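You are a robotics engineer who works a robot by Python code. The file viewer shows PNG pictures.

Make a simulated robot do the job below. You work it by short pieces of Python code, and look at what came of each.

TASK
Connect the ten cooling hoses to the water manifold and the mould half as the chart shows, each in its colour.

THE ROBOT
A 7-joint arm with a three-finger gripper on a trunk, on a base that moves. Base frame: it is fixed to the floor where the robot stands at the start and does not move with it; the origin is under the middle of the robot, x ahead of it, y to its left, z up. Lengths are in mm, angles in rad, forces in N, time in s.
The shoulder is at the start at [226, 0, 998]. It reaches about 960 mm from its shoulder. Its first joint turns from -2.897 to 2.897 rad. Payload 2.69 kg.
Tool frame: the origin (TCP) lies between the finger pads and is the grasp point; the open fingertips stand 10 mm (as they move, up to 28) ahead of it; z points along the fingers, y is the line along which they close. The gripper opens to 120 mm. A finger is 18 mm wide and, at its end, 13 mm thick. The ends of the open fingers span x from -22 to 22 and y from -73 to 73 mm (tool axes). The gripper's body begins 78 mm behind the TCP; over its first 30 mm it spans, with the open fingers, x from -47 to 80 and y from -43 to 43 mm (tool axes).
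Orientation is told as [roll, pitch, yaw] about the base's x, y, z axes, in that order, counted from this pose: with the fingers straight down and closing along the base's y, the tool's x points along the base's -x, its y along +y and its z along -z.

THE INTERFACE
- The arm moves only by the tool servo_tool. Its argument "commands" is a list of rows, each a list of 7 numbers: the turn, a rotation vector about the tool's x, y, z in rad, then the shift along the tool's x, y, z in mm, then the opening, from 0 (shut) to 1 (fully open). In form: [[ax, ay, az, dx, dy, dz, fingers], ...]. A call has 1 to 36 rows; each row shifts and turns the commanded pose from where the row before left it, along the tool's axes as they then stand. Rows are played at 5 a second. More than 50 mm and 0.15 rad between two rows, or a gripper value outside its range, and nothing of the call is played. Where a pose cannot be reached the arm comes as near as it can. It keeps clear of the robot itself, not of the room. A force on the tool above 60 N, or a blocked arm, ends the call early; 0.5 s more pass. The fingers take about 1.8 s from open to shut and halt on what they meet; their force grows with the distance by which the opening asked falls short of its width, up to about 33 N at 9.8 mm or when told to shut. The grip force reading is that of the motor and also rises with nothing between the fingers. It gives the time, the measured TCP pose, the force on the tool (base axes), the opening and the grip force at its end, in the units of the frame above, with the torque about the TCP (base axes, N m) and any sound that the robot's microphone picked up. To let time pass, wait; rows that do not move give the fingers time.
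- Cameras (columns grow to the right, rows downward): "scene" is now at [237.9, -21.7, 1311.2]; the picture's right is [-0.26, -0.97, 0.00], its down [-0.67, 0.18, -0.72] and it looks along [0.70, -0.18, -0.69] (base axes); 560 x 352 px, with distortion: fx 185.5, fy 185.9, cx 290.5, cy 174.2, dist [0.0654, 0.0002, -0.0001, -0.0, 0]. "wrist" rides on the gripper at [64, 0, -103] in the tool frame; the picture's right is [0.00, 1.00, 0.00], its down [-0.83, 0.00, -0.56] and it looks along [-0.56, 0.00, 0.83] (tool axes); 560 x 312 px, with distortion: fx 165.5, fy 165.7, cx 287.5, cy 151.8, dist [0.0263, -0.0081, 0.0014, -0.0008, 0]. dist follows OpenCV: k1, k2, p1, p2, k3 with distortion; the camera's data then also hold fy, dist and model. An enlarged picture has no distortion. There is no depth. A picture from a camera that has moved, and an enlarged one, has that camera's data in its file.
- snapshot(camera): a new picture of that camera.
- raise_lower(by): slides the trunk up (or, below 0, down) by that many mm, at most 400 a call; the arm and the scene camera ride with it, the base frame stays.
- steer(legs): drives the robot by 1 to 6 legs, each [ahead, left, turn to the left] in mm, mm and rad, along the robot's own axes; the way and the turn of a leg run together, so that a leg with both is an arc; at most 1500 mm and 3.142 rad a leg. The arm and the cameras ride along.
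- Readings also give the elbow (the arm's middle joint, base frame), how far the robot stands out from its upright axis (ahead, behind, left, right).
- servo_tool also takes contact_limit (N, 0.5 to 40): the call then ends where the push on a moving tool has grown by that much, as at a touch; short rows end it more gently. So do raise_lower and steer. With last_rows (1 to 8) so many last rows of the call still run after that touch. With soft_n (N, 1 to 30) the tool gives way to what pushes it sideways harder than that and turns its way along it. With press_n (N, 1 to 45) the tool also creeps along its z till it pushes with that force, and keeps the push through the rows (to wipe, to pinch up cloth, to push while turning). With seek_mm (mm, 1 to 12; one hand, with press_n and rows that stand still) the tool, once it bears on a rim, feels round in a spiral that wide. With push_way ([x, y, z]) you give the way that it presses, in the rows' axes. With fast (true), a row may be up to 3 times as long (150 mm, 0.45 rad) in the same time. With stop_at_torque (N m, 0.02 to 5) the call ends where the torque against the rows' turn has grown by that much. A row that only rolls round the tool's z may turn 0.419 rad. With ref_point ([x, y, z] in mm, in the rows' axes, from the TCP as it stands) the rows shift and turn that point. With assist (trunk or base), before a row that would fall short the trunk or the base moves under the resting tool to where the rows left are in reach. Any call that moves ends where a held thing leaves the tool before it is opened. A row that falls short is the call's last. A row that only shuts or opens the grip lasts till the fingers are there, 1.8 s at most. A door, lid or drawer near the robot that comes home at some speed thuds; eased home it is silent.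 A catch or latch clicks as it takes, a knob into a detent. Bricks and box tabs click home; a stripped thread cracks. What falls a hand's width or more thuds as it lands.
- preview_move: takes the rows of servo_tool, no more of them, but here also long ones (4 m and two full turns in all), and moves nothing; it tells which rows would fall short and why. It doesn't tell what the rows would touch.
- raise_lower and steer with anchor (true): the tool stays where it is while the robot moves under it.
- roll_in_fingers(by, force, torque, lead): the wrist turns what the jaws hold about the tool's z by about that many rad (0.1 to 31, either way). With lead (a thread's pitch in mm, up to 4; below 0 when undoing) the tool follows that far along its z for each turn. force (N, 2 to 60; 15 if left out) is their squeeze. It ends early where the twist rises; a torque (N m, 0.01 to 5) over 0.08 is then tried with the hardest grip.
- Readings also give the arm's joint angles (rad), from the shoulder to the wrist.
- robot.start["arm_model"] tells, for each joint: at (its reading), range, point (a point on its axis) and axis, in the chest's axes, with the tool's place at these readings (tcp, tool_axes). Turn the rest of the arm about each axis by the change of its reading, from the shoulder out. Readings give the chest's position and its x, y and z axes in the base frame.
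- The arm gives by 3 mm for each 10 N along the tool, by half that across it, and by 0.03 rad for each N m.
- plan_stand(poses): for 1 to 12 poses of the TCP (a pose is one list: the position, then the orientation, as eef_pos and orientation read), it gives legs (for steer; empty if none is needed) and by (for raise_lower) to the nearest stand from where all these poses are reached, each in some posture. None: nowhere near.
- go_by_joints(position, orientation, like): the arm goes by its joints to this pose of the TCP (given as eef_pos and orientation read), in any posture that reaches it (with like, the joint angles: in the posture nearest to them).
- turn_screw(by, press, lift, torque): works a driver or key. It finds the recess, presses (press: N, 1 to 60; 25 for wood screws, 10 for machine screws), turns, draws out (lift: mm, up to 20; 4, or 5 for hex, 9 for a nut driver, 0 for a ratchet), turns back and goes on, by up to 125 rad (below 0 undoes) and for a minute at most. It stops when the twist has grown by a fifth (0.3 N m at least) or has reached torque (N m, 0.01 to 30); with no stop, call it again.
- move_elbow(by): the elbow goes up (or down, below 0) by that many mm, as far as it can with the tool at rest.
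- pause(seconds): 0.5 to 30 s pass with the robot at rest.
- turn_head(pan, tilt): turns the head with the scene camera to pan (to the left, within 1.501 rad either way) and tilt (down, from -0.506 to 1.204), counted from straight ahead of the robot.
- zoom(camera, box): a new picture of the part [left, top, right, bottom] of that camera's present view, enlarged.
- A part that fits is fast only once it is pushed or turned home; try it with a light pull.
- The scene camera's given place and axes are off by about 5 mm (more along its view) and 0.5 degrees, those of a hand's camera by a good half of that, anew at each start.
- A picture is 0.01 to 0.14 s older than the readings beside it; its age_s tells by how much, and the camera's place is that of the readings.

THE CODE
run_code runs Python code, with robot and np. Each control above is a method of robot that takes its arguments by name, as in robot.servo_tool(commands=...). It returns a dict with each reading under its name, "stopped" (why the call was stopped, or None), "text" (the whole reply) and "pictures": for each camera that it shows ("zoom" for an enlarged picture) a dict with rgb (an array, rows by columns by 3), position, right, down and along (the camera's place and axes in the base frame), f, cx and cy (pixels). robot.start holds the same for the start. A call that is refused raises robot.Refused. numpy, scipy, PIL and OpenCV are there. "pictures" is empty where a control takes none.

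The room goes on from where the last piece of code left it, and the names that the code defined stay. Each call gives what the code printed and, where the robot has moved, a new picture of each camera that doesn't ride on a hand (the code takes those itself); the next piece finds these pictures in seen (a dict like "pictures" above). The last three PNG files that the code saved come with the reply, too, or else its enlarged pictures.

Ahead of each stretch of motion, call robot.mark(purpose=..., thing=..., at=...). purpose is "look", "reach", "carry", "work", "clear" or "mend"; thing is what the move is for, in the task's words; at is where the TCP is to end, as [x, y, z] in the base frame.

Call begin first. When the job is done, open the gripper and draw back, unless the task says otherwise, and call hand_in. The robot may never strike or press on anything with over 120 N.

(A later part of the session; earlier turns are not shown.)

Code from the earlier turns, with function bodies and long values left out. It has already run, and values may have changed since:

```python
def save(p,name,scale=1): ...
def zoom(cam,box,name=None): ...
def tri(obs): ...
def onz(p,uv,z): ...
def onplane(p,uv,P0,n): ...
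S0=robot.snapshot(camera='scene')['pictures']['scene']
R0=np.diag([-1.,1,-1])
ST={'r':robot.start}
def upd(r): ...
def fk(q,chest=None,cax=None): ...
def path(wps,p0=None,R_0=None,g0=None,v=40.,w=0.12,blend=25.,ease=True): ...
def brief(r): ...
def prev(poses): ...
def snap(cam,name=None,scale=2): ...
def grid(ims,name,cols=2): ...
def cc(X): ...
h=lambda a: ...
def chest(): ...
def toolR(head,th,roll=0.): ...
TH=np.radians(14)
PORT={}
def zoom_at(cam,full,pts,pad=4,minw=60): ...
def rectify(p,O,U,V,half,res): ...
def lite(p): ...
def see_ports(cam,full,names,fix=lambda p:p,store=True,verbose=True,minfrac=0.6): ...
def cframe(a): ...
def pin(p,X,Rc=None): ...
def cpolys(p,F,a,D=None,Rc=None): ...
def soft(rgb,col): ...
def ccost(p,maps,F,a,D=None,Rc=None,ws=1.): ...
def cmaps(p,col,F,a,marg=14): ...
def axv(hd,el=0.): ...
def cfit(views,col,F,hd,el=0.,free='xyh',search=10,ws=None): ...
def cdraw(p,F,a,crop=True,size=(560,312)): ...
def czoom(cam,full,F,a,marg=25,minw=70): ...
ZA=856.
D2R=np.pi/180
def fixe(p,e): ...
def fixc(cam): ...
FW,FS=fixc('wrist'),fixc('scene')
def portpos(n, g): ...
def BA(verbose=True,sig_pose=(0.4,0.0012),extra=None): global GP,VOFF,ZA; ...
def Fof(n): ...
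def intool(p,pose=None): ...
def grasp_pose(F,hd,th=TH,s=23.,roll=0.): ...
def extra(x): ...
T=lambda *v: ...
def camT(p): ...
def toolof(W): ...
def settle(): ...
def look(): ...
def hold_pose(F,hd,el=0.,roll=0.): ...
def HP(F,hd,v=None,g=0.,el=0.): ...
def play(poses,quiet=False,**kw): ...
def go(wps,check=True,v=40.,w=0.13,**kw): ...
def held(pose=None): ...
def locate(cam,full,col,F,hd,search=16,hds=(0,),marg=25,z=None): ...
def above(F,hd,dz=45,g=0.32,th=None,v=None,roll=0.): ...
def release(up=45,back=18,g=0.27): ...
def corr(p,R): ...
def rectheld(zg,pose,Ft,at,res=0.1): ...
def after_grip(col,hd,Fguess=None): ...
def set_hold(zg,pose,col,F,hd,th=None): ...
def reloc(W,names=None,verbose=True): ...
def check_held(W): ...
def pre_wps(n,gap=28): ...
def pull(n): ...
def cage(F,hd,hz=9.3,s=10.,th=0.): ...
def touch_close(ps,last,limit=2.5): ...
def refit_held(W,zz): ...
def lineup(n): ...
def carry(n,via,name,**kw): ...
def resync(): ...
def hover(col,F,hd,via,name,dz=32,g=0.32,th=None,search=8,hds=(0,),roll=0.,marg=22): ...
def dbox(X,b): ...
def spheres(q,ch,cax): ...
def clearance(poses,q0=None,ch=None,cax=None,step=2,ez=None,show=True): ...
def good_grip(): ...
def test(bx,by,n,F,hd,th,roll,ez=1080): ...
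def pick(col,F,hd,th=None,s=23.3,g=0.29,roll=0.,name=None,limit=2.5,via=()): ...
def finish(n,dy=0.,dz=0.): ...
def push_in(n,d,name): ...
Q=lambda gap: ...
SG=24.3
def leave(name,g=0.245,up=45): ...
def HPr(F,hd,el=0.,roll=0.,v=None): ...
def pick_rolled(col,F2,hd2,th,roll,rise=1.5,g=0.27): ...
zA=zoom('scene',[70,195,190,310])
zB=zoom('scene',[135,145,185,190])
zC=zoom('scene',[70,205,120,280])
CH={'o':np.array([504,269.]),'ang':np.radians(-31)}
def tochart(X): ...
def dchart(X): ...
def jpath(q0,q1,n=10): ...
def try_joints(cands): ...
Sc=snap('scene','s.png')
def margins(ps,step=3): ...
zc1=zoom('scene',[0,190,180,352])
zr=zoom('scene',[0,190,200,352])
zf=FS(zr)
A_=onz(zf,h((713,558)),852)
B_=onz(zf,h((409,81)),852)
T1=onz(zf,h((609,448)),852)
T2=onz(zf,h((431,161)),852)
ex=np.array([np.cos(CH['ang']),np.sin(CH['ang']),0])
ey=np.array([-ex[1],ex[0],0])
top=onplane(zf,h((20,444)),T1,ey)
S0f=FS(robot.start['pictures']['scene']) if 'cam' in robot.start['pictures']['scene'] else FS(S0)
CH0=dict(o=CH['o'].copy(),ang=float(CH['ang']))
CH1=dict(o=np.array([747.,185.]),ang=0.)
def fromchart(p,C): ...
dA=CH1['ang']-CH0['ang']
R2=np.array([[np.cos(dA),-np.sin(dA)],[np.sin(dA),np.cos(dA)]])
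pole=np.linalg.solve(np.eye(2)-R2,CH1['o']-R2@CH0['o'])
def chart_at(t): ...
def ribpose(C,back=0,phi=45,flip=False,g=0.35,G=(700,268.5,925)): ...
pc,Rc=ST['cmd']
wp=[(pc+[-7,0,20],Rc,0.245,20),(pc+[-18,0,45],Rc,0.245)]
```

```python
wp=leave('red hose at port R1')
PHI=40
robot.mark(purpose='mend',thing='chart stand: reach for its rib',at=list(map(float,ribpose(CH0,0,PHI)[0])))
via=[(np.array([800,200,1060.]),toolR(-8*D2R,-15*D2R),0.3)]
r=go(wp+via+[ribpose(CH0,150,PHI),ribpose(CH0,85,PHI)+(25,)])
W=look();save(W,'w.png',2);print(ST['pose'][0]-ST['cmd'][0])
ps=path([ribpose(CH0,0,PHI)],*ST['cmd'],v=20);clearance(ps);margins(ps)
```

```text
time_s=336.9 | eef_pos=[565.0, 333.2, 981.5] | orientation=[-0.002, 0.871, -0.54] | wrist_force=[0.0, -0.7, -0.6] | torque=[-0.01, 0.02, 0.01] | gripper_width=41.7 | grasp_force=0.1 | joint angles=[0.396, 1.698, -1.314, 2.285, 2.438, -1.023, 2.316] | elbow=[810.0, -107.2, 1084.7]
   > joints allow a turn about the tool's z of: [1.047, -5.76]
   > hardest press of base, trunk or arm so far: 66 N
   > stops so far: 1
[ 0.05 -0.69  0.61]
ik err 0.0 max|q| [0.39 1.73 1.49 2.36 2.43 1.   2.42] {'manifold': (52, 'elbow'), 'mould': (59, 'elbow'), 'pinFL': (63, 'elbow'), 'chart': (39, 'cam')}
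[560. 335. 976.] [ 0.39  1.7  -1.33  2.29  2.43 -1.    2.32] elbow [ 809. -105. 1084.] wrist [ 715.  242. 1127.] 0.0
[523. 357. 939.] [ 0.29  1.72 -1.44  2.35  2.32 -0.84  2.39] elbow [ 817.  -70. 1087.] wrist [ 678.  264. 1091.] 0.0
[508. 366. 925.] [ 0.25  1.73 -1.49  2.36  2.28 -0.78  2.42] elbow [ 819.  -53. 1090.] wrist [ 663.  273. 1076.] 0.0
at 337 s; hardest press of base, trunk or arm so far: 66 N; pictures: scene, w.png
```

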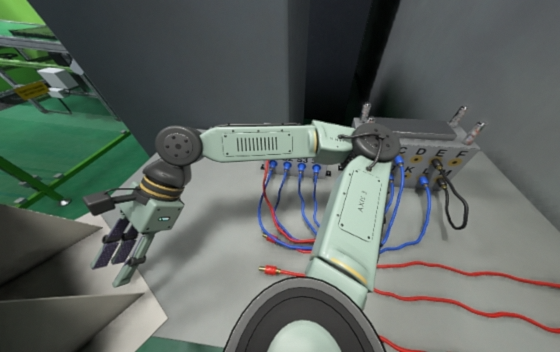

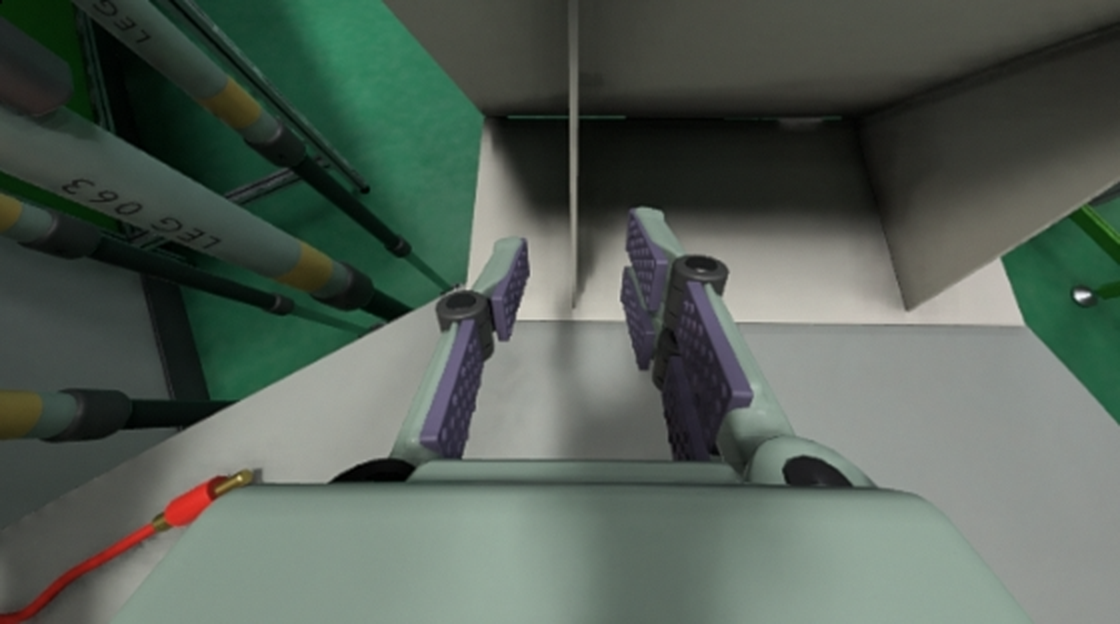

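```python
Wf=FW(W);print(tochart(np.array([onz(Wf,h((574,309)),852),onz(Wf,h((907,310)),852),onz(Wf,h((1027,326)),852),onz(Wf,h((485,117)),852)])))
yr=tochart(np.array([onz(Wf,h((574,309)),852)]))[0,1]
GG=(698,float(np.clip(yr,265,272)),925)
tp,tR,_=ribpose(CH0,0,PHI,G=GG);tp,tR=corr(tp,tR)
ps=path([(tp,tR,0.2,5)],*ST['cmd'],ease=False)
r=play(ps,contact_limit=5)
if not r.get('stopped'):
    r=play([(tp,tR,0.),(tp,tR,0.)])
W=look();save(W,'w.png',2)
```

```text
[[739.32 266.47 852.  ]
 [736.17 519.47 852.  ]
 [747.04 605.63 852.  ]
 [558.17 182.33 852.  ]]
time_s=341.2 | eef_pos=[507.0, 365.4, 926.7] | orientation=[-0.001, 0.879, -0.545] | wrist_force=[0.3, -0.3, -0.2] | torque=[-0.01, 0.02, -0.01] | gripper_width=23.5 | grasp_force=0.0 | joint angles=[0.248, 1.738, -1.485, 2.365, 2.281, -0.764, 2.423] | elbow=[818.5, -54.9, 1091.5]
   > joints allow a turn about the tool's z of: [1.047, -5.76]
   > hardest press of base, trunk or arm so far: 66 N
   > stops so far: 1
time_s=342.4 | eef_pos=[507.0, 365.5, 926.6] | orientation=[0.004, 0.879, -0.541] | wrist_force=[0.1, 0.4, -0.3] | torque=[-0.07, -0.24, 0.05] | gripper_width=3.4 | grasp_force=30.3 | joint angles=[0.248, 1.737, -1.485, 2.365, 2.279, -0.766, 2.421] | elbow=[818.5, -54.9, 1091.5]
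   > mean force: [-0.06, 0.08, 0.01]
   > joints allow a turn about the tool's z of: [1.047, -5.76]
   > hardest press of base, trunk or arm so far: 66 N
   > stops so far: 1
at 342 s; hardest press of base, trunk or arm so far: 66 N; pictures: scene, w.png
```

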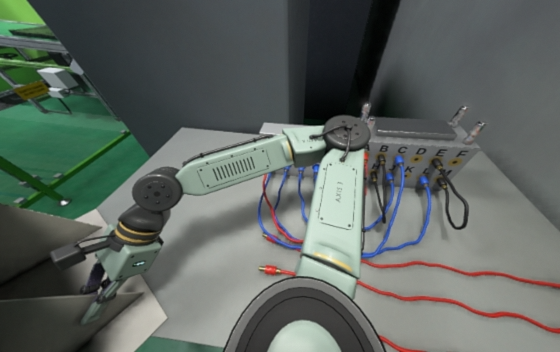

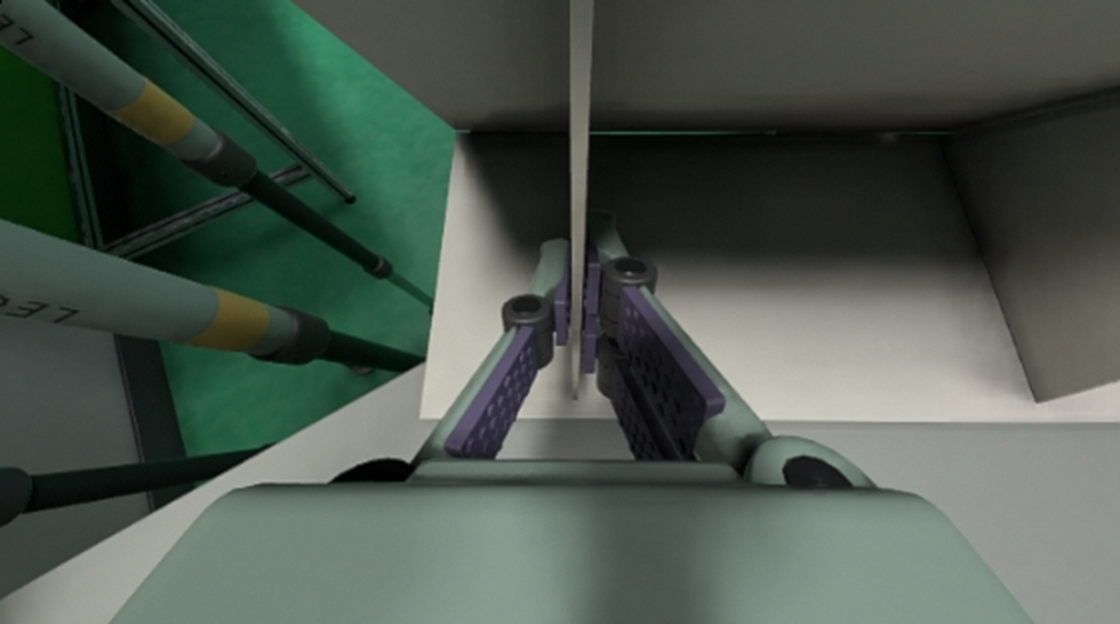

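```python
off=ST['cmd'][0]-ribpose(CH0,0,PHI,G=GG)[0];dRc=ribpose(CH0,0,PHI,G=GG)[1].T@ST['cmd'][1]
def slidepose(t):
    p,R,_=ribpose(chart_at(t),0,PHI,G=GG);return (p+off+[0,0,min(1.0,t*20)],R@dRc,0.)
robot.mark(purpose='mend',thing='chart stand: slide it back to its first place',at=list(map(float,slidepose(1)[0])))
r=play([slidepose(t) for t in np.arange(1,10)*0.022],contact_limit=25)
W=look();save(W,'w.png',2)
```

```text
time_s=344.6 | eef_pos=[539.5, 339.7, 927.7] | orientation=[0.006, 0.876, -0.435] | wrist_force=[-0.1, -0.4, 0.2] | torque=[0.1, 0.05, 0.06] | gripper_width=3.4 | grasp_force=30.2 | joint angles=[0.323, 1.655, -1.457, 2.309, 2.358, -0.969, 2.231] | elbow=[816.3, -81.9, 1062.3]
   > joints allow a turn about the tool's z of: [1.222, -5.585]
   > hardest press of base, trunk or arm so far: 66 N
   > stops so far: 1
at 345 s; hardest press of base, trunk or arm so far: 66 N; pictures: scene, w.png
```

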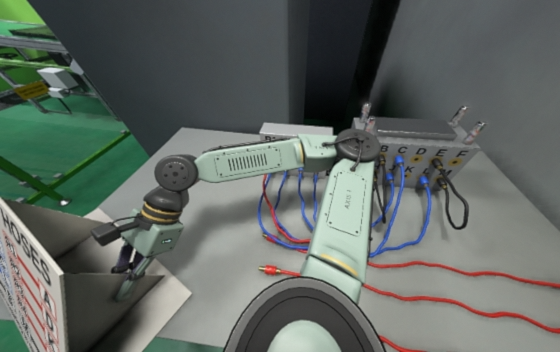

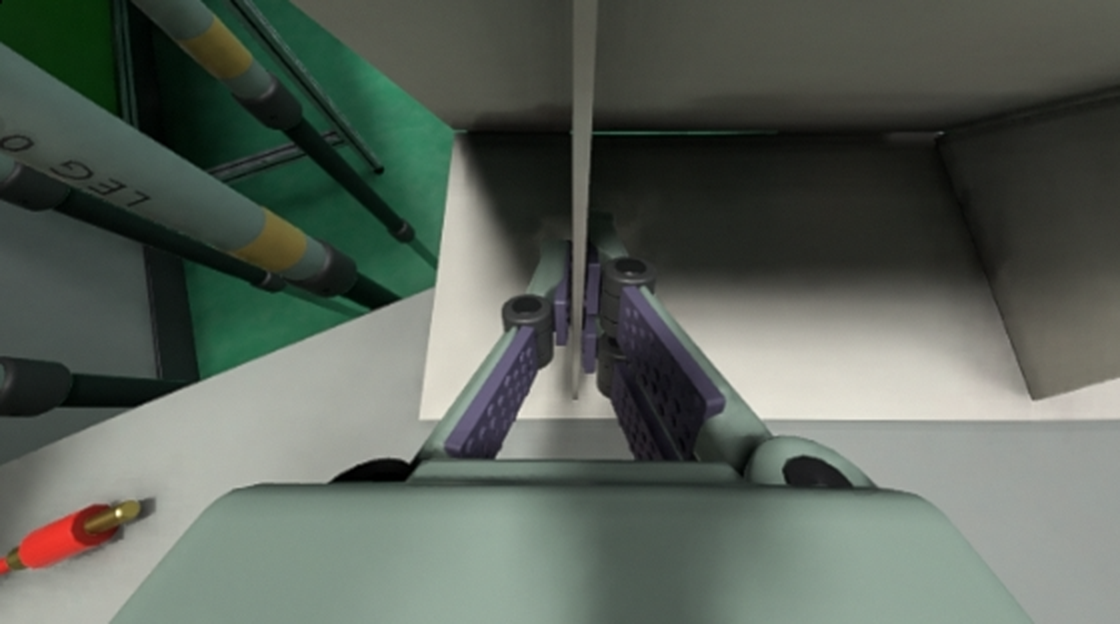

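```python
ps=[slidepose(t) for t in np.linspace(0.198,1,13)[1:]]
clearance(ps);margins(ps,2)
r=play(ps[:6])
margins(ps[6:],2);clearance(ps[6:])
```

```text
ik err 0.0 max|q| [0.39 1.63 1.46 2.29 2.48 1.7  2.17] {'manifold': (25, 'fore'), 'mould': (41, 'elbow'), 'pinFL': (58, 'elbow')}
[551. 330. 925.] [ 0.35  1.63 -1.46  2.29  2.38 -1.03  2.17] elbow [ 817.  -88. 1056.] wrist [ 717.  259. 1076.] 0.0
[576. 314. 925.] [ 0.37  1.6  -1.45  2.23  2.41 -1.16  2.06] elbow [ 815.  -98. 1044.] wrist [ 747.  255. 1076.] 0.0
[602. 301. 925.] [ 0.39  1.58 -1.44  2.16  2.44 -1.29  1.96] elbow [ 814. -103. 1037.] wrist [ 776.  254. 1076.] 0.0
[629. 289. 925.] [ 0.39  1.56 -1.44  2.08  2.46 -1.41  1.86] elbow [ 814. -104. 1032.] wrist [ 806.  255. 1076.] 0.0
[656. 279. 925.] [ 0.38  1.56 -1.44  1.99  2.47 -1.53  1.77] elbow [ 815. -100. 1030.] wrist [ 836.  258. 1076.] 0.0
[685. 271. 925.] [ 0.36  1.56 -1.44  1.89  2.48 -1.65  1.67] elbow [ 817.  -92. 1029.] wrist [ 865.  264. 1076.] 0.0
[699. 268. 925.] [ 0.34  1.56 -1.44  1.84  2.47 -1.7   1.63] elbow [ 819.  -86. 1029.] wrist [ 880.  267. 1076.] 0.0
time_s=347.0 | eef_pos=[615.7, 294.6, 927.7] | orientation=[0.005, 0.876, -0.221] | wrist_force=[0.4, -0.6, -0.4] | torque=[-0.11, -0.02, -0.04] | gripper_width=3.4 | grasp_force=30.5 | joint angles=[0.387, 1.569, -1.433, 2.114, 2.456, -1.358, 1.911] | elbow=[812.5, -104.2, 1032.0]
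   > joints allow a turn about the tool's z of: [1.396, -5.411]
   > hardest press of base, trunk or arm so far: 66 N
   > stops so far: 1
[629. 289. 925.] [ 0.39  1.56 -1.44  2.08  2.46 -1.42  1.86] elbow [ 814. -104. 1031.] wrist [ 806.  255. 1076.] 0.0
[656. 279. 925.] [ 0.38  1.55 -1.44  1.99  2.47 -1.53  1.77] elbow [ 815. -100. 1029.] wrist [ 836.  258. 1076.] 0.0
[685. 271. 925.] [ 0.36  1.55 -1.44  1.89  2.47 -1.65  1.68] elbow [ 817.  -92. 1028.] wrist [ 865.  264. 1076.] 0.0
[699. 268. 925.] [ 0.34  1.55 -1.44  1.84  2.47 -1.7   1.63] elbow [ 819.  -86. 1028.] wrist [ 880.  267. 1076.] 0.0
ik err 0.0 max|q| [0.39 1.56 1.44 2.08 2.47 1.7  1.86] {'manifold': (25, 'fore'), 'mould': (42, 'elbow'), 'pinFL': (58, 'elbow')}
at 347 s; hardest press of base, trunk or arm so far: 66 N; pictures: scene
```

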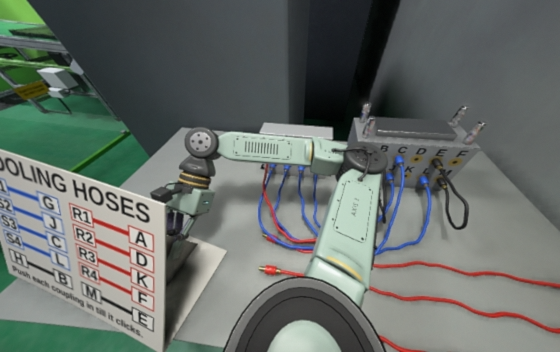

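```python
r=upd(robot.move_elbow(by=60));brief(r)
clearance(ps[6:])
r=play(ps[6:]+[(ps[-1][0]-[0,0,1],ps[-1][1],0.)])
W=look();save(W,'w.png',2);S=snap('scene','s.png');save(S,'s.png',2)
```

```text
time_s=347.9 | eef_pos=[616.5, 295.1, 926.0] | orientation=[0.008, 0.877, -0.215] | wrist_force=[-0.4, -0.2, 0.6] | torque=[0.06, -0.04, 0.05] | gripper_width=3.4 | grasp_force=30.1 | joint angles=[0.401, 1.716, -1.532, 2.115, 2.567, -1.262, 1.775] | elbow=[807.9, -106.1, 1083.7]
   > hardest press of base, trunk or arm so far: 66 N
   > stops so far: 1
ik err 0.0 max|q| [0.4  1.71 1.55 2.08 2.57 1.62 1.73] {'manifold': (32, 'fore'), 'mould': (52, 'elbow'), 'pinFL': (59, 'elbow')}
time_s=349.8 | eef_pos=[700.5, 269.7, 926.5] | orientation=[0.009, 0.877, 0.004] | wrist_force=[0.1, -0.7, -0.1] | torque=[0.1, 0.13, 0.07] | gripper_width=3.4 | grasp_force=30.7 | joint angles=[0.344, 1.682, -1.541, 1.827, 2.564, -1.632, 1.513] | elbow=[815.8, -87.8, 1073.3]
   > joints allow a turn about the tool's z of: [1.745, -4.887]
   > hardest press of base, trunk or arm so far: 66 N
   > stops so far: 1
at 350 s; hardest press of base, trunk or arm so far: 66 N; pictures: scene, w.png, s.png
```

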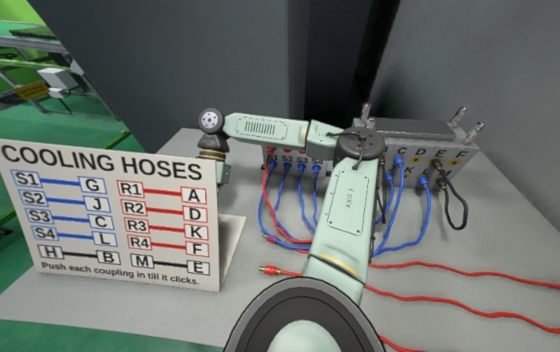

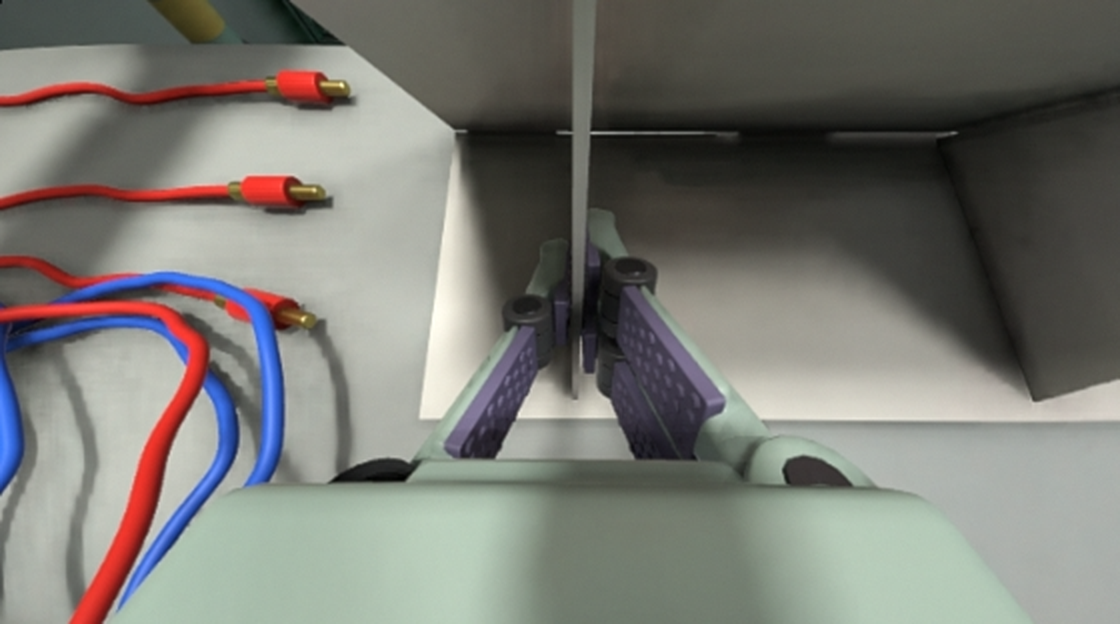

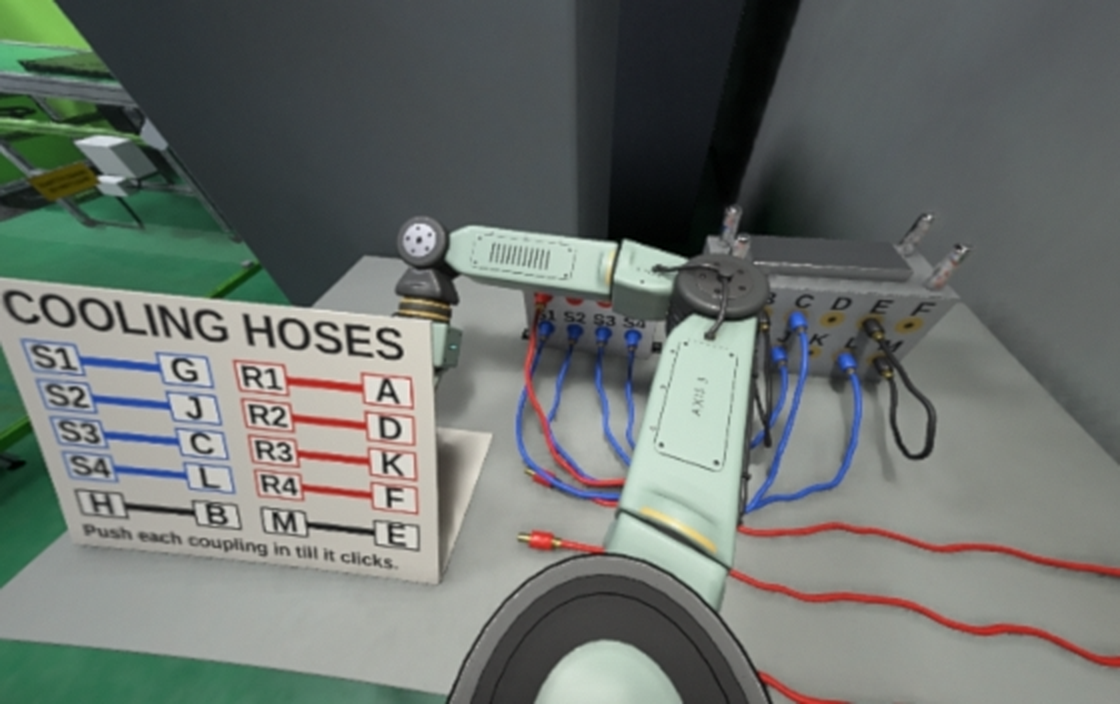

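```python
Sf=FS(S);Wf=FW(W)
print('foot back near',onz(Sf,h((492,433)),852),onz(Wf,h((419,418)),852),'front near',onz(Sf,h((440,584)),853),'front far',onz(Sf,h((72,543)),853))
CH['o']=np.array([747.,185.]);CH['ang']=0.
box=[[650,170,860],[790,170,900],[640,-10,860],[790,-10,900]]
zs=zoom_at('scene',Sf,box,minw=40);zw=zoom_at('wrist',Wf,[[650,160,860],[770,160,900],[650,0,860],[770,0,880]],minw=40)
save(zs,'z1.png',2);save(zw,'z2.png',2)
F3,hd3,c,im,zz=locate('wrist',W,'red',np.array([693,111,ZA]),72,search=10,hds=(-10,0,10));print(F3,hd3,c);grid([im,zz['rgb']],'z3.png')
```

```text
foot back near [751.74 188.96 852.  ] [750.32 184.3  852.  ] front near [558.61 184.97 853.  ] front far [556.44 613.25 853.  ]
[695.85 107.34 860.06] 75.74010653736208 -140.54870480705773
at 350 s; hardest press of base, trunk or arm so far: 66 N; pictures: z1.png, z2.png, z3.png
```

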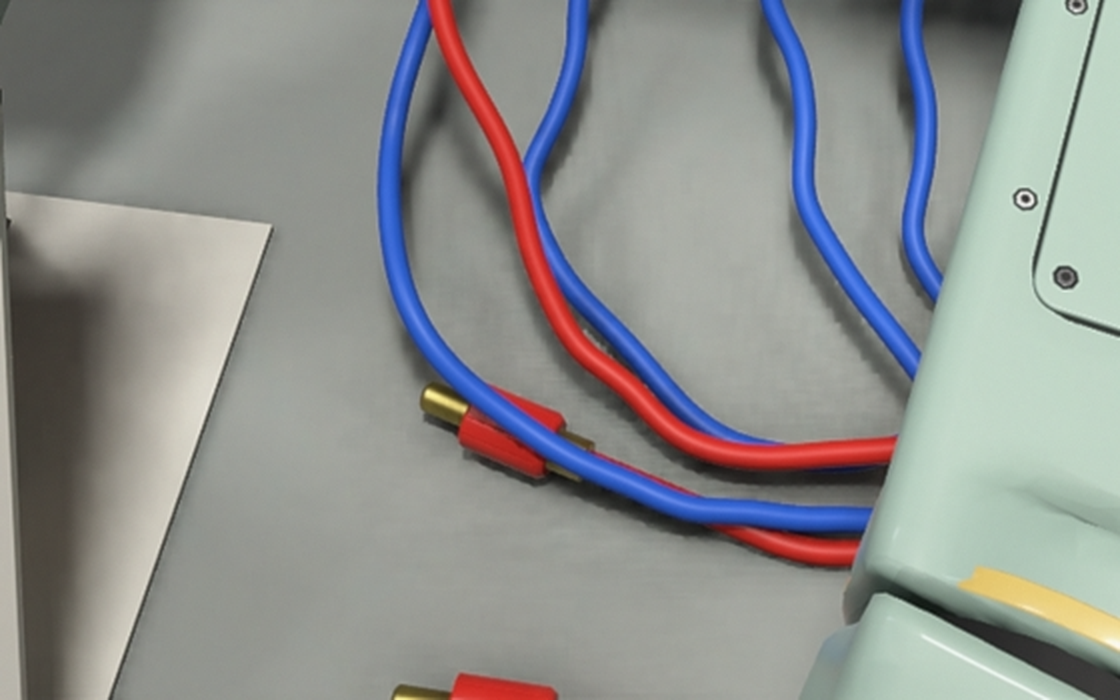

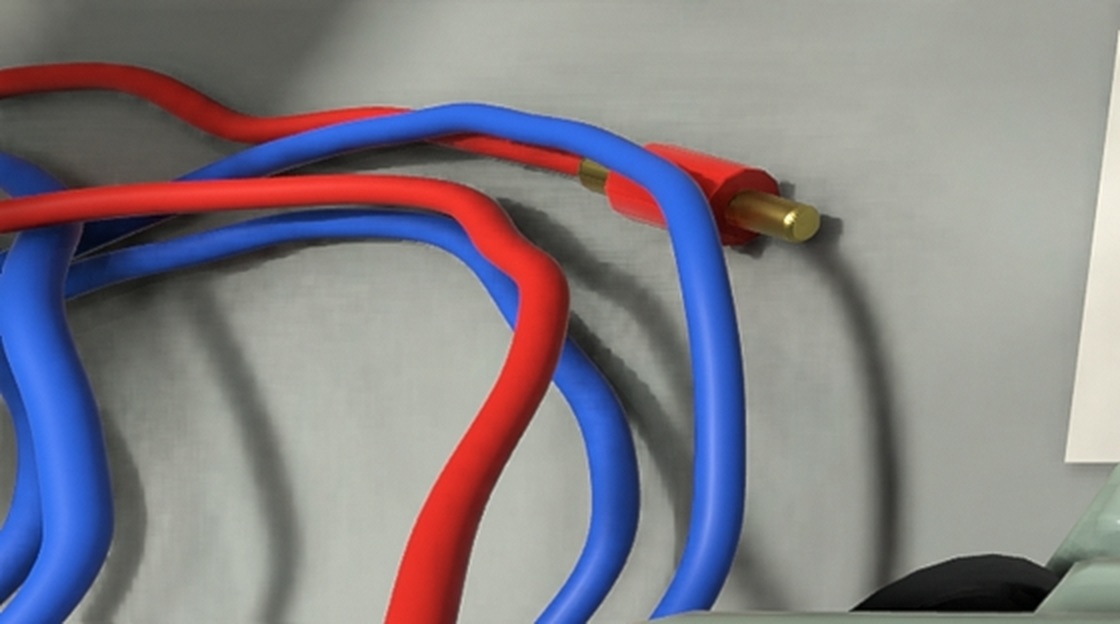

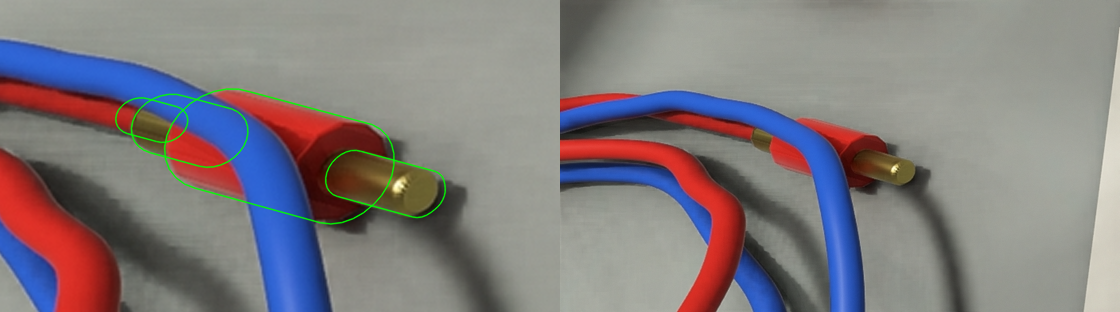

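```python
def curve3(pa,A,pb,B,n=30):
    B=np.array(B,float);Bs=np.vstack([np.linspace(B[i],B[i+1],n) for i in range(len(B)-1)]);out=[]
    for a in A:
        best=min((tri([(pa,h(a)),(pb,h(tuple(b)))]) for b in Bs),key=lambda t:t[1][0]+(0 if 845<t[0][2]<990 else 50));out.append(best[0]);print(a,best[0].round(),best[1])
    return np.array(out)
blue=curve3(FS(zs),[(392,130),(389,200),(400,280),(425,335),(465,382),(515,420),(570,455),(630,485),(700,510),(780,516),(860,518)],FW(zw),[(680,610),(715,530),(720,430),(708,300),(692,215),(660,172),(600,143),(540,130),(470,116),(390,132),(300,148),(200,182),(100,225)])
print()
redl=curve3(FS(zs),[(470,70),(515,160),(530,240),(570,330),(620,380),(680,435),(760,457),(880,450)],FW(zw),[(425,610),(445,500),(500,410),(540,320),(540,275),(500,240),(465,200),(400,190),(200,195),(0,215)])
F3s,hd3s,c,im,zz=locate('scene',S,'red',np.array([693,111,ZA]),72,search=8,hds=(-10,0,10));print(F3s,hd3s,c)
print('tip',tri([(FS(zs),h((424,397))),(FW(zw),h((803,222)))]))
```

```text
(392, 130) [723. 126. 958.] [0.0, 0.0]
(389, 200) [710. 125. 945.] [0.0, 0.0]
(400, 280) [715. 130. 893.] [0.0, 0.0]
(425, 335) [701. 119. 890.] [0.0, 0.0]
(465, 382) [693. 106. 881.] [0.5, 0.5]
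(515, 420) [690.  93. 867.] [0.0, 0.0]
(570, 455) [682.  75. 868.] [0.0, 0.0]
(630, 485) [678.  58. 863.] [0.0, 0.0]
(700, 510) [675.  37. 862.] [0.0, 0.0]
(780, 516) [678.  15. 859.] [0.0, 0.0]
(860, 518) [681.  -7. 856.] [0.0, 0.0]

(470, 70) [771. 122. 915.] [2.9, 2.9]
(515, 160) [755. 104. 899.] [0.1, 0.1]
(530, 240) [736.  96. 888.] [0.1, 0.1]
(570, 330) [716.  81. 875.] [0.0, 0.0]
(620, 380) [704.  65. 873.] [0.0, 0.0]
(680, 435) [695.  46. 863.] [0.4, 0.4]
(760, 457) [693.  23. 860.] [0.2, 0.2]
(880, 450) [696. -11. 868.] [0.0, 0.0]
[693.44 106.28 860.06] 75.41913171261703 -15.178144529645106
tip (array([697.93, 121.13, 859.93]), [1.2, 1.2])
at 350 s; hardest press of base, trunk or arm so far: 66 N; pictures: 1257_zoom.png
```

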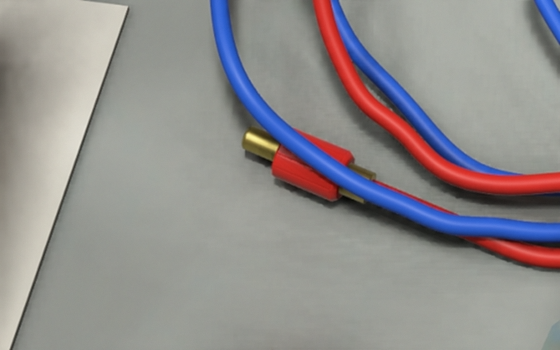

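```python
F3=np.array([694.,106.,ZA]);hd3=75.5
def test2(bx,by,n,p,R,ez=1100,q0=None):
    ch=np.array([bx+126,by,1030.]);az=np.arctan2(p[1]-by,p[0]-bx-226)
    hdg=np.arctan2(R[1,1],R[0,1])-np.pi/2
    q0=[1.0-az,1.8,-1.3,1.9,1.8,-1.5,np.clip(az+0.9-hdg,-2.8,2.8)]
    print(n,end=' ');q=clearance([(p,R)],q0=q0,ch=ch,cax=np.eye(3),ez=ez);pts=fk(q,ch,np.eye(3))[2];print('     q',q,'elbow',pts[3].round())
for bx,by in((135,-205),):
    for n,F,hd in[('L3',F3,hd3),('L3s',F3+[-30,42,12],hd3),('L2',[614,95,ZA],90),('L1',[530,95,ZA],90),('R3e',[692,-520,ZA],-90),('R2e',[614,-560,ZA],-90),('R1e',[530,-560,ZA],-90),('R2',PORT['R2'],0),('R4',PORT['R4'],0),('K',PORT['K'],0),('D',PORT['D'],0),('F',PORT['F'],0)]:
        gp,gR=grasp_pose(np.array(F,float),hd*D2R,TH);test2(bx,by,n,gp,gR)
```

```text
L3 ik err 0.0 max|q| [0.48 1.75 1.43 2.18 1.7  1.36 0.41] {}
     q [ 0.48  1.75 -1.43  2.18  1.7  -1.36  0.41] elbow [ 690. -338. 1100.]
L3s ik err 0.0 max|q| [0.34 1.75 1.4  2.16 1.69 1.4  0.53] {'chart': (30, 'body')}
     q [ 0.34  1.75 -1.4   2.16  1.69 -1.4   0.53] elbow [ 706. -290. 1100.]
L2 ik err 0.0 max|q| [0.5  1.75 1.38 2.35 1.76 1.34 0.31] {}
     q [ 0.5   1.75 -1.38  2.35  1.76 -1.34  0.31] elbow [ 687. -345. 1100.]
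L1 ik err 0.0 max|q| [0.4  1.74 1.32 2.53 1.74 1.37 0.6 ] {}
     q [ 0.4   1.74 -1.32  2.53  1.74 -1.37  0.6 ] elbow [ 700. -310. 1100.]
R3e ik err 0.0 max|q| [1.69 1.75 1.44 2.13 1.57 1.69 2.01] {'wall': (60, 'elbow')}
     q [ 1.69  1.75 -1.44  2.13  1.57 -1.69  2.01] elbow [ 353. -560. 1100.]
R2e ik err 0.0 max|q| [1.96 1.75 1.42 2.24 1.57 1.65 1.85] {}
     q [ 1.96  1.75 -1.42  2.24  1.57 -1.65  1.85] elbow [ 260. -545. 1100.]
R1e ik err 0.0 max|q| [2.24 1.75 1.37 2.39 1.6  1.62 1.74] {}
     q [ 2.24  1.75 -1.37  2.39  1.6  -1.62  1.74] elbow [ 170. -504. 1100.]
R2 ik err 0.0 max|q| [0.14 1.74 1.24 1.36 1.43 1.84 1.19] {'manifold': (56, 'body')}
     q [ 0.14  1.73 -1.24  1.36  1.43 -1.84  1.19] elbow [ 716. -220. 1100.]
R4 ik err 0.0 max|q| [0.4  1.73 1.22 1.55 1.5  1.82 1.14] {'manifold': (56, 'body')}
     q [ 0.4   1.73 -1.22  1.55  1.5  -1.82  1.14] elbow [ 699. -312. 1100.]
K ik err 0.0 max|q| [1.07 1.75 1.39 1.76 1.62 1.53 0.71] {'mould': (4, 'body'), 'pinFR': (55, 'body'), 'plate': (27, 'body')}
     q [ 1.07  1.75 -1.39  1.76  1.62 -1.53  0.71] elbow [ 561. -498. 1100.]
D ik err 0.0 max|q| [1.01 1.73 1.2  1.67 1.62 1.73 0.68] {'mould': (56, 'body'), 'pinFR': (55, 'body'), 'plate': (48, 'body')}
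     q [ 1.01  1.73 -1.2   1.67  1.62 -1.73  0.68] elbow [ 577. -487. 1100.]
F ik err 0.0 max|q| [1.14 1.73 1.22 1.57 1.63 1.7  0.46] {'mould': (56, 'body'), 'pinFR': (24, 'body'), 'plate': (48, 'body')}
     q [ 1.14  1.73 -1.22  1.57  1.63 -1.7   0.46] elbow [ 538. -513. 1100.]
at 350 s; hardest press of base, trunk or arm so far: 66 N; pictures: none, as the robot has not moved
```

```python
pc,Rc=ST['cmd']
wps=[(pc-62*Rc[:,2],Rc,0.27,20),(np.array([795,200,1025.]),toolR(5*D2R,-25*D2R),0.28),(np.array([760,70,1030.]),toolR(45*D2R,8*D2R),0.28)]
ps=path(wps,pc,Rc,0.27,v=40,w=0.13);clearance(ps,step=1);margins(ps);prev(ps)
robot.mark(purpose='clear',thing='chart stand',at=[760.,70.,1030.])
play([(pc,Rc,0.14),(pc,Rc,0.27)],quiet=True)
r=go(wps)
W=look();save(W,'w.png',2)
```

```text
ik err 0.0 max|q| [0.93 1.92 1.54 2.3  2.59 1.9  1.52] {'manifold': (28, 'fore'), 'mould': (52, 'elbow'), 'pinFL': (60, 'elbow'), 'chart': (40, 'cam')}
[704. 268. 928.] [ 0.34  1.69 -1.54  1.82  2.57 -1.64  1.52] elbow [ 816.  -88. 1074.] wrist [ 884.  267. 1079.] 0.0
[747. 262. 966.] [ 0.33  1.75 -1.49  1.68  2.59 -1.77  1.47] elbow [ 814.  -82. 1096.] wrist [ 922.  262. 1124.] 0.0
[ 788.  207. 1017.] [ 0.47  1.9  -1.34  1.73  2.42 -1.85  1.36] elbow [ 785. -122. 1156.] wrist [ 897.  215. 1226.] 0.0
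[ 781.  149. 1027.] [ 0.66  1.87 -1.14  1.97  2.25 -1.87  1.14] elbow [ 756. -182. 1152.] wrist [ 831.  156. 1257.] 0.0
[ 766.   91. 1029.] [ 0.85  1.74 -0.92  2.22  2.11 -1.91  0.86] elbow [ 721. -246. 1111.] wrist [ 761.   79. 1264.] 0.0
[ 760.   70. 1030.] [ 0.92  1.66 -0.84  2.3   2.07 -1.92  0.74] elbow [ 705. -268. 1088.] wrist [ 737.   47. 1263.] 0.0
every row is in reach
time_s=354.5 | eef_pos=[760.3, 70.0, 1031.9] | orientation=[-0.004, -0.141, 0.787] | wrist_force=[0.9, -0.1, 0.0] | torque=[0.02, 0.0, -0.01] | gripper_width=33.2 | grasp_force=0.0 | joint angles=[1.031, 1.798, -0.895, 2.297, 2.124, -1.772, 0.642] | elbow=[668.6, -279.8, 1132.7]
   > joints allow a turn about the tool's z of: [1.222, -3.665]
   > hardest press of base, trunk or arm so far: 66 N
   > stops so far: 1
at 355 s; hardest press of base, trunk or arm so far: 66 N; pictures: scene, w.png
```

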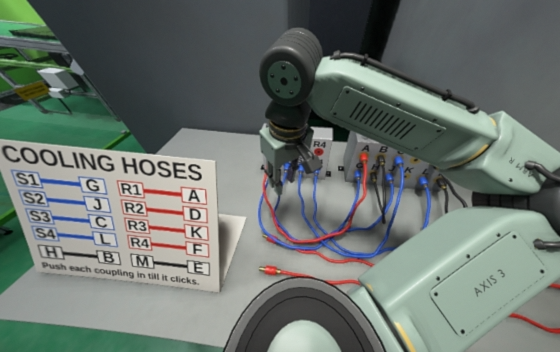

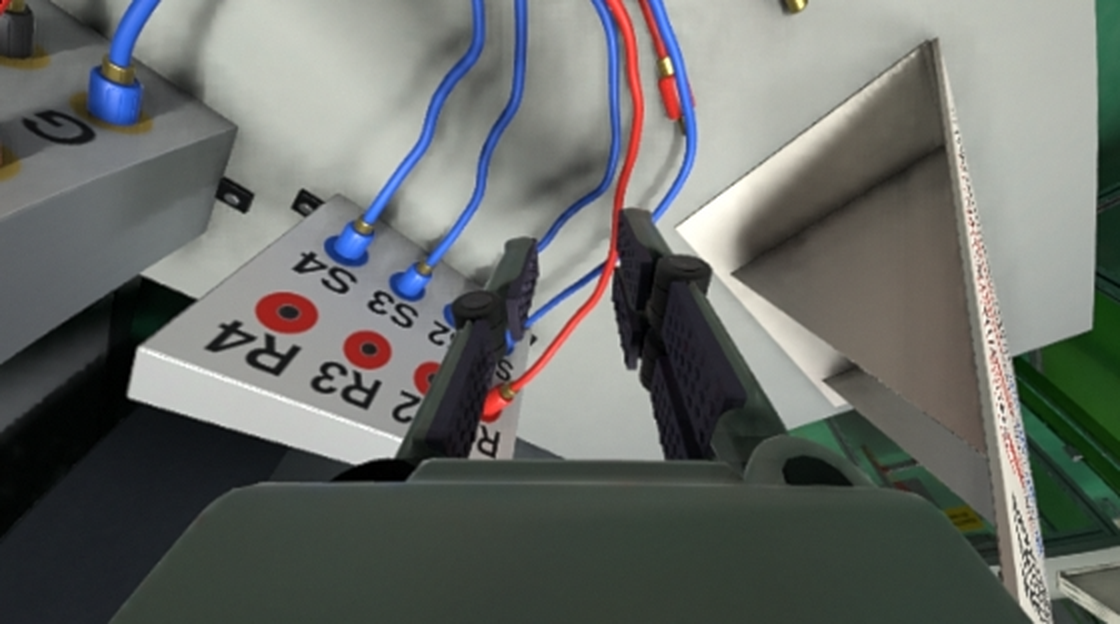

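```python
robot.mark(purpose='reach',thing='left coupling of the next red hose',at=list(map(float,above(F3,hd3,0)[0])))
r=upd(robot.steer(legs=[[-122,-203,0]],anchor=True));brief(r);print(chest())
W=look();resync();o=reloc(W);save(W,'w.png',2)
S=snap('scene','s.png');save(S,'s.png',2)
```

```text
time_s=360.1 | eef_pos=[761.7, 73.9, 1031.0] | orientation=[-0.004, -0.141, 0.787] | wrist_force=[-0.3, -0.7, 0.6] | torque=[0.01, 0.03, 0.01] | gripper_width=33.2 | grasp_force=0.1 | joint angles=[0.387, 1.967, -1.286, 1.733, 1.927, -1.656, 0.649] | elbow=[665.4, -291.9, 1179.8]
   > hardest press of base, trunk or arm so far: 66 N
   > stops so far: 1
(array([ 246.1, -201.7, 1031.5]), array([[ 1.,  0.,  0.],
       [-0.,  1.,  0.],
       [ 0.,  0.,  1.]]))
reloc ['S2', 'S3', 'R2', 'R3', 'R4'] shift [-0.12  0.6   0.45] rot [-1.56  0.24  0.54] cost 1.5
at 360 s; hardest press of base, trunk or arm so far: 66 N; pictures: scene, w.png, s.png
```

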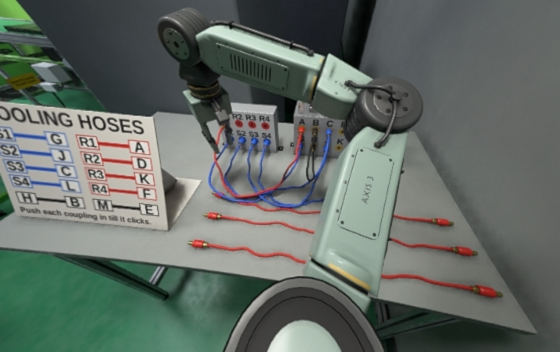

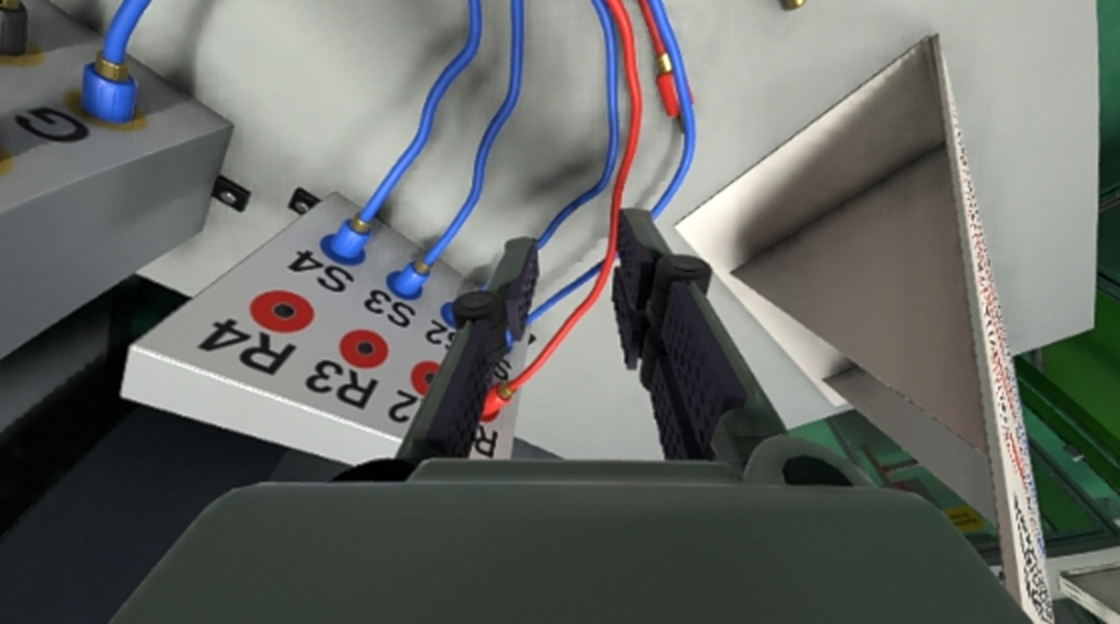

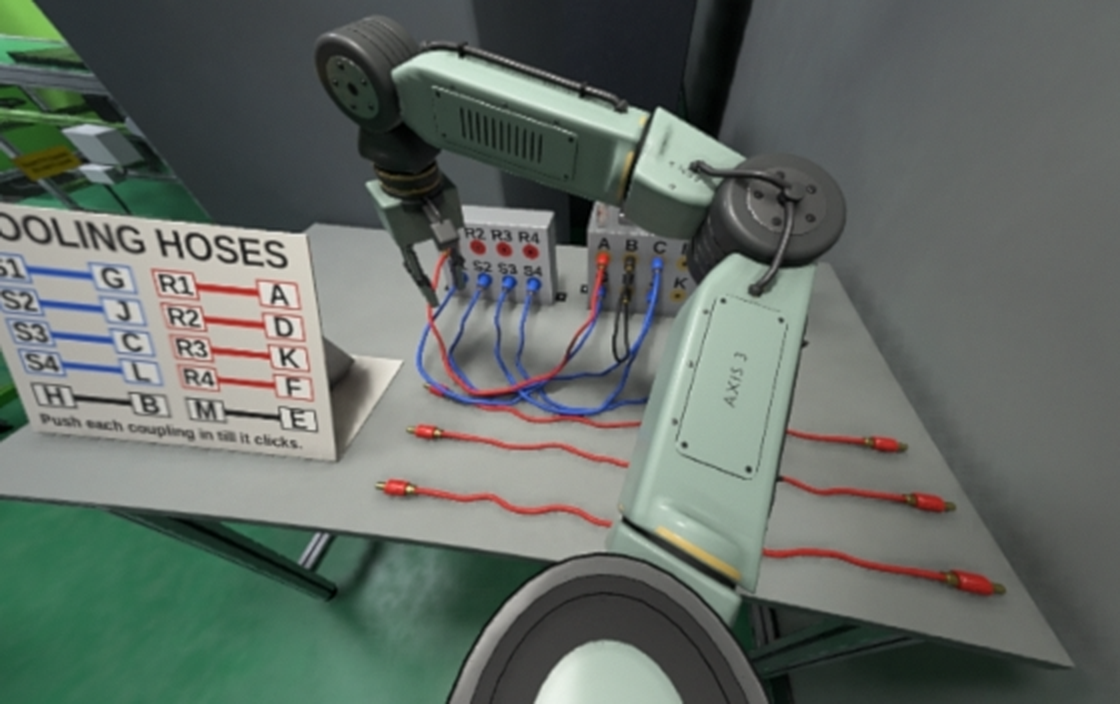

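```python
gp,gR=grasp_pose(F3,hd3*D2R,TH,SG);a3=axv(hd3*D2R);u3=np.array([-a3[1],a3[0],0])
g_=0.27
wps=[(gp+20*a3+44*u3+[0,0,75],gR,g_),(gp+36.5*a3+46*u3+[0,0,35],gR,g_,20),(gp+36.5*a3+46*u3+[0,0,14],gR,g_,12)]
ps=path(wps,*ST['cmd'],v=40,w=0.13);clearance(ps,step=1)
r=go(wps)
W=look();dzz=resync();save(W,'w.png',2);print(ST['pose'][0]-ST['cmd'][0],ST['pose'][0],dzz)
zw=zoom_at('wrist',FW(W),[F3+30*a3+[0,0,40],F3-60*a3,F3+50*u3,F3-30*u3],minw=40);save(zw,'z1.png',2)
```

```text
ik err 0.0 max|q| [0.41 1.95 1.4  2.14 1.92 1.64 0.64] {'chart': (28, 'body')}
time_s=362.2 | eef_pos=[652.6, 124.0, 895.7] | orientation=[-0.001, -0.245, 1.312] | wrist_force=[0.0, 0.0, 0.0] | torque=[0.01, -0.02, 0.0] | gripper_width=33.2 | grasp_force=0.0 | joint angles=[0.344, 1.749, -1.405, 2.14, 1.688, -1.4, 0.513] | elbow=[688.0, -287.6, 1100.7]
   > joints allow a turn about the tool's z of: [2.618, -3.491]
   > hardest press of base, trunk or arm so far: 66 N
   > stops so far: 1
[-1.37 -0.57  0.24] [649.87 122.86 896.18] 0.2414153271250825
at 362 s; hardest press of base, trunk or arm so far: 66 N; pictures: scene, w.png, z1.png
```

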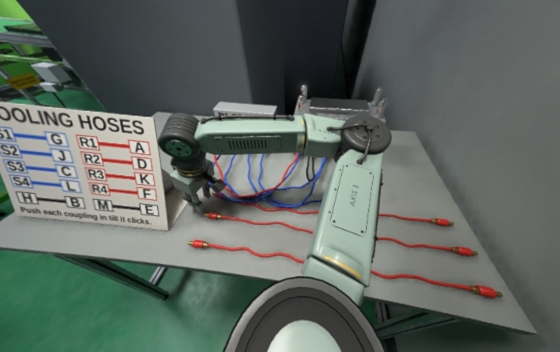

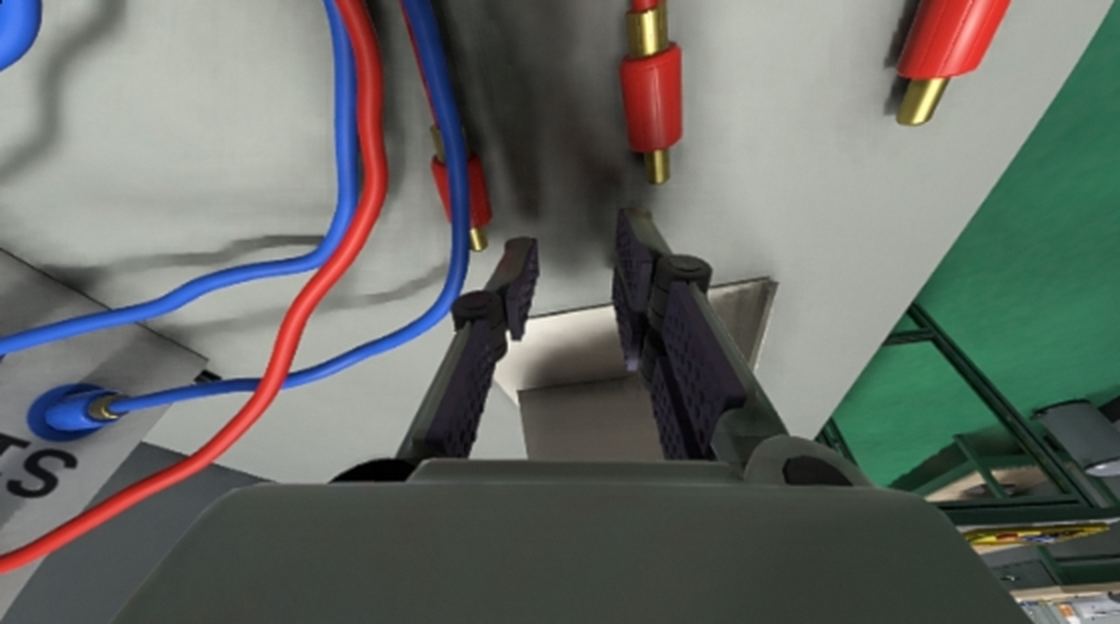

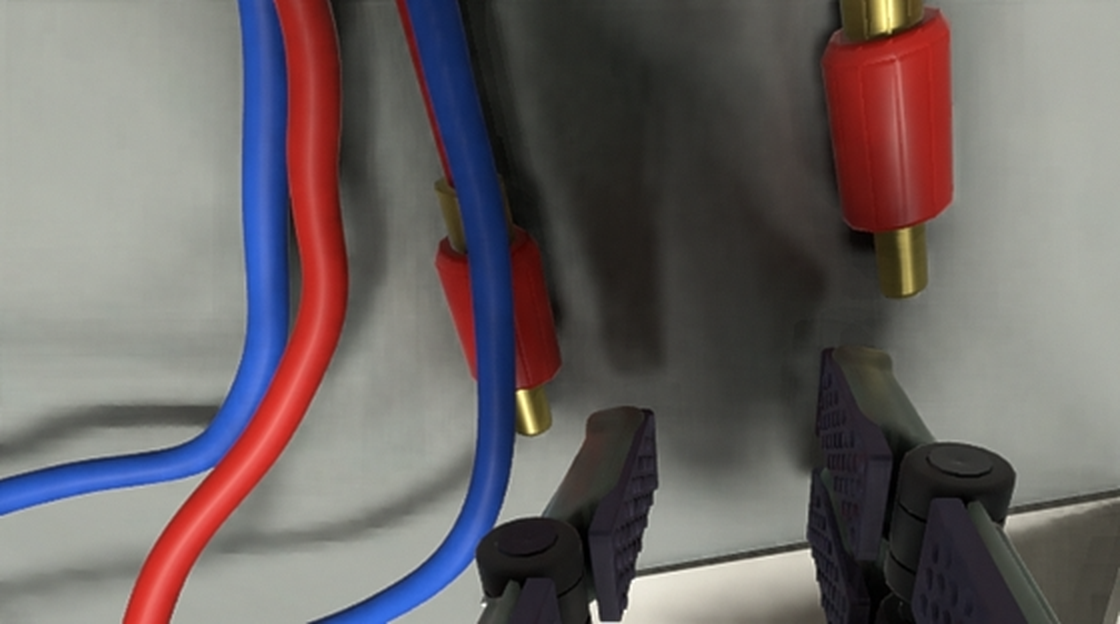

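```python
tp,tR=corr(gp+36.5*a3+0*u3+[0,0,13],gR)
r=play(path([(tp,tR,g_,10)],*ST['cmd']))
W=look();save(W,'w.png',2)
F2,hd2,c,im2,zz=locate('wrist',W,'red',F3,hd3,search=8,marg=22,hds=(-8,0,8),z=ZA+dzz);print(F2,hd2,c);grid([im2,zz['rgb']],'z1.png')
```

```text
time_s=363.7 | eef_pos=[697.4, 114.0, 896.9] | orientation=[0.006, -0.241, 1.321] | wrist_force=[-0.4, -0.3, 0.0] | torque=[-0.03, 0.0, 0.0] | gripper_width=33.2 | grasp_force=0.0 | joint angles=[0.384, 1.724, -1.408, 2.039, 1.703, -1.415, 0.36] | elbow=[687.9, -301.2, 1092.8]
   > joints allow a turn about the tool's z of: [2.793, -3.316]
   > hardest press of base, trunk or arm so far: 66 N
   > stops so far: 1
[693.08 106.39 860.3 ] 75.96552999277881 -900.8462446212661
at 364 s; hardest press of base, trunk or arm so far: 66 N; pictures: scene, w.png, z1.png
```

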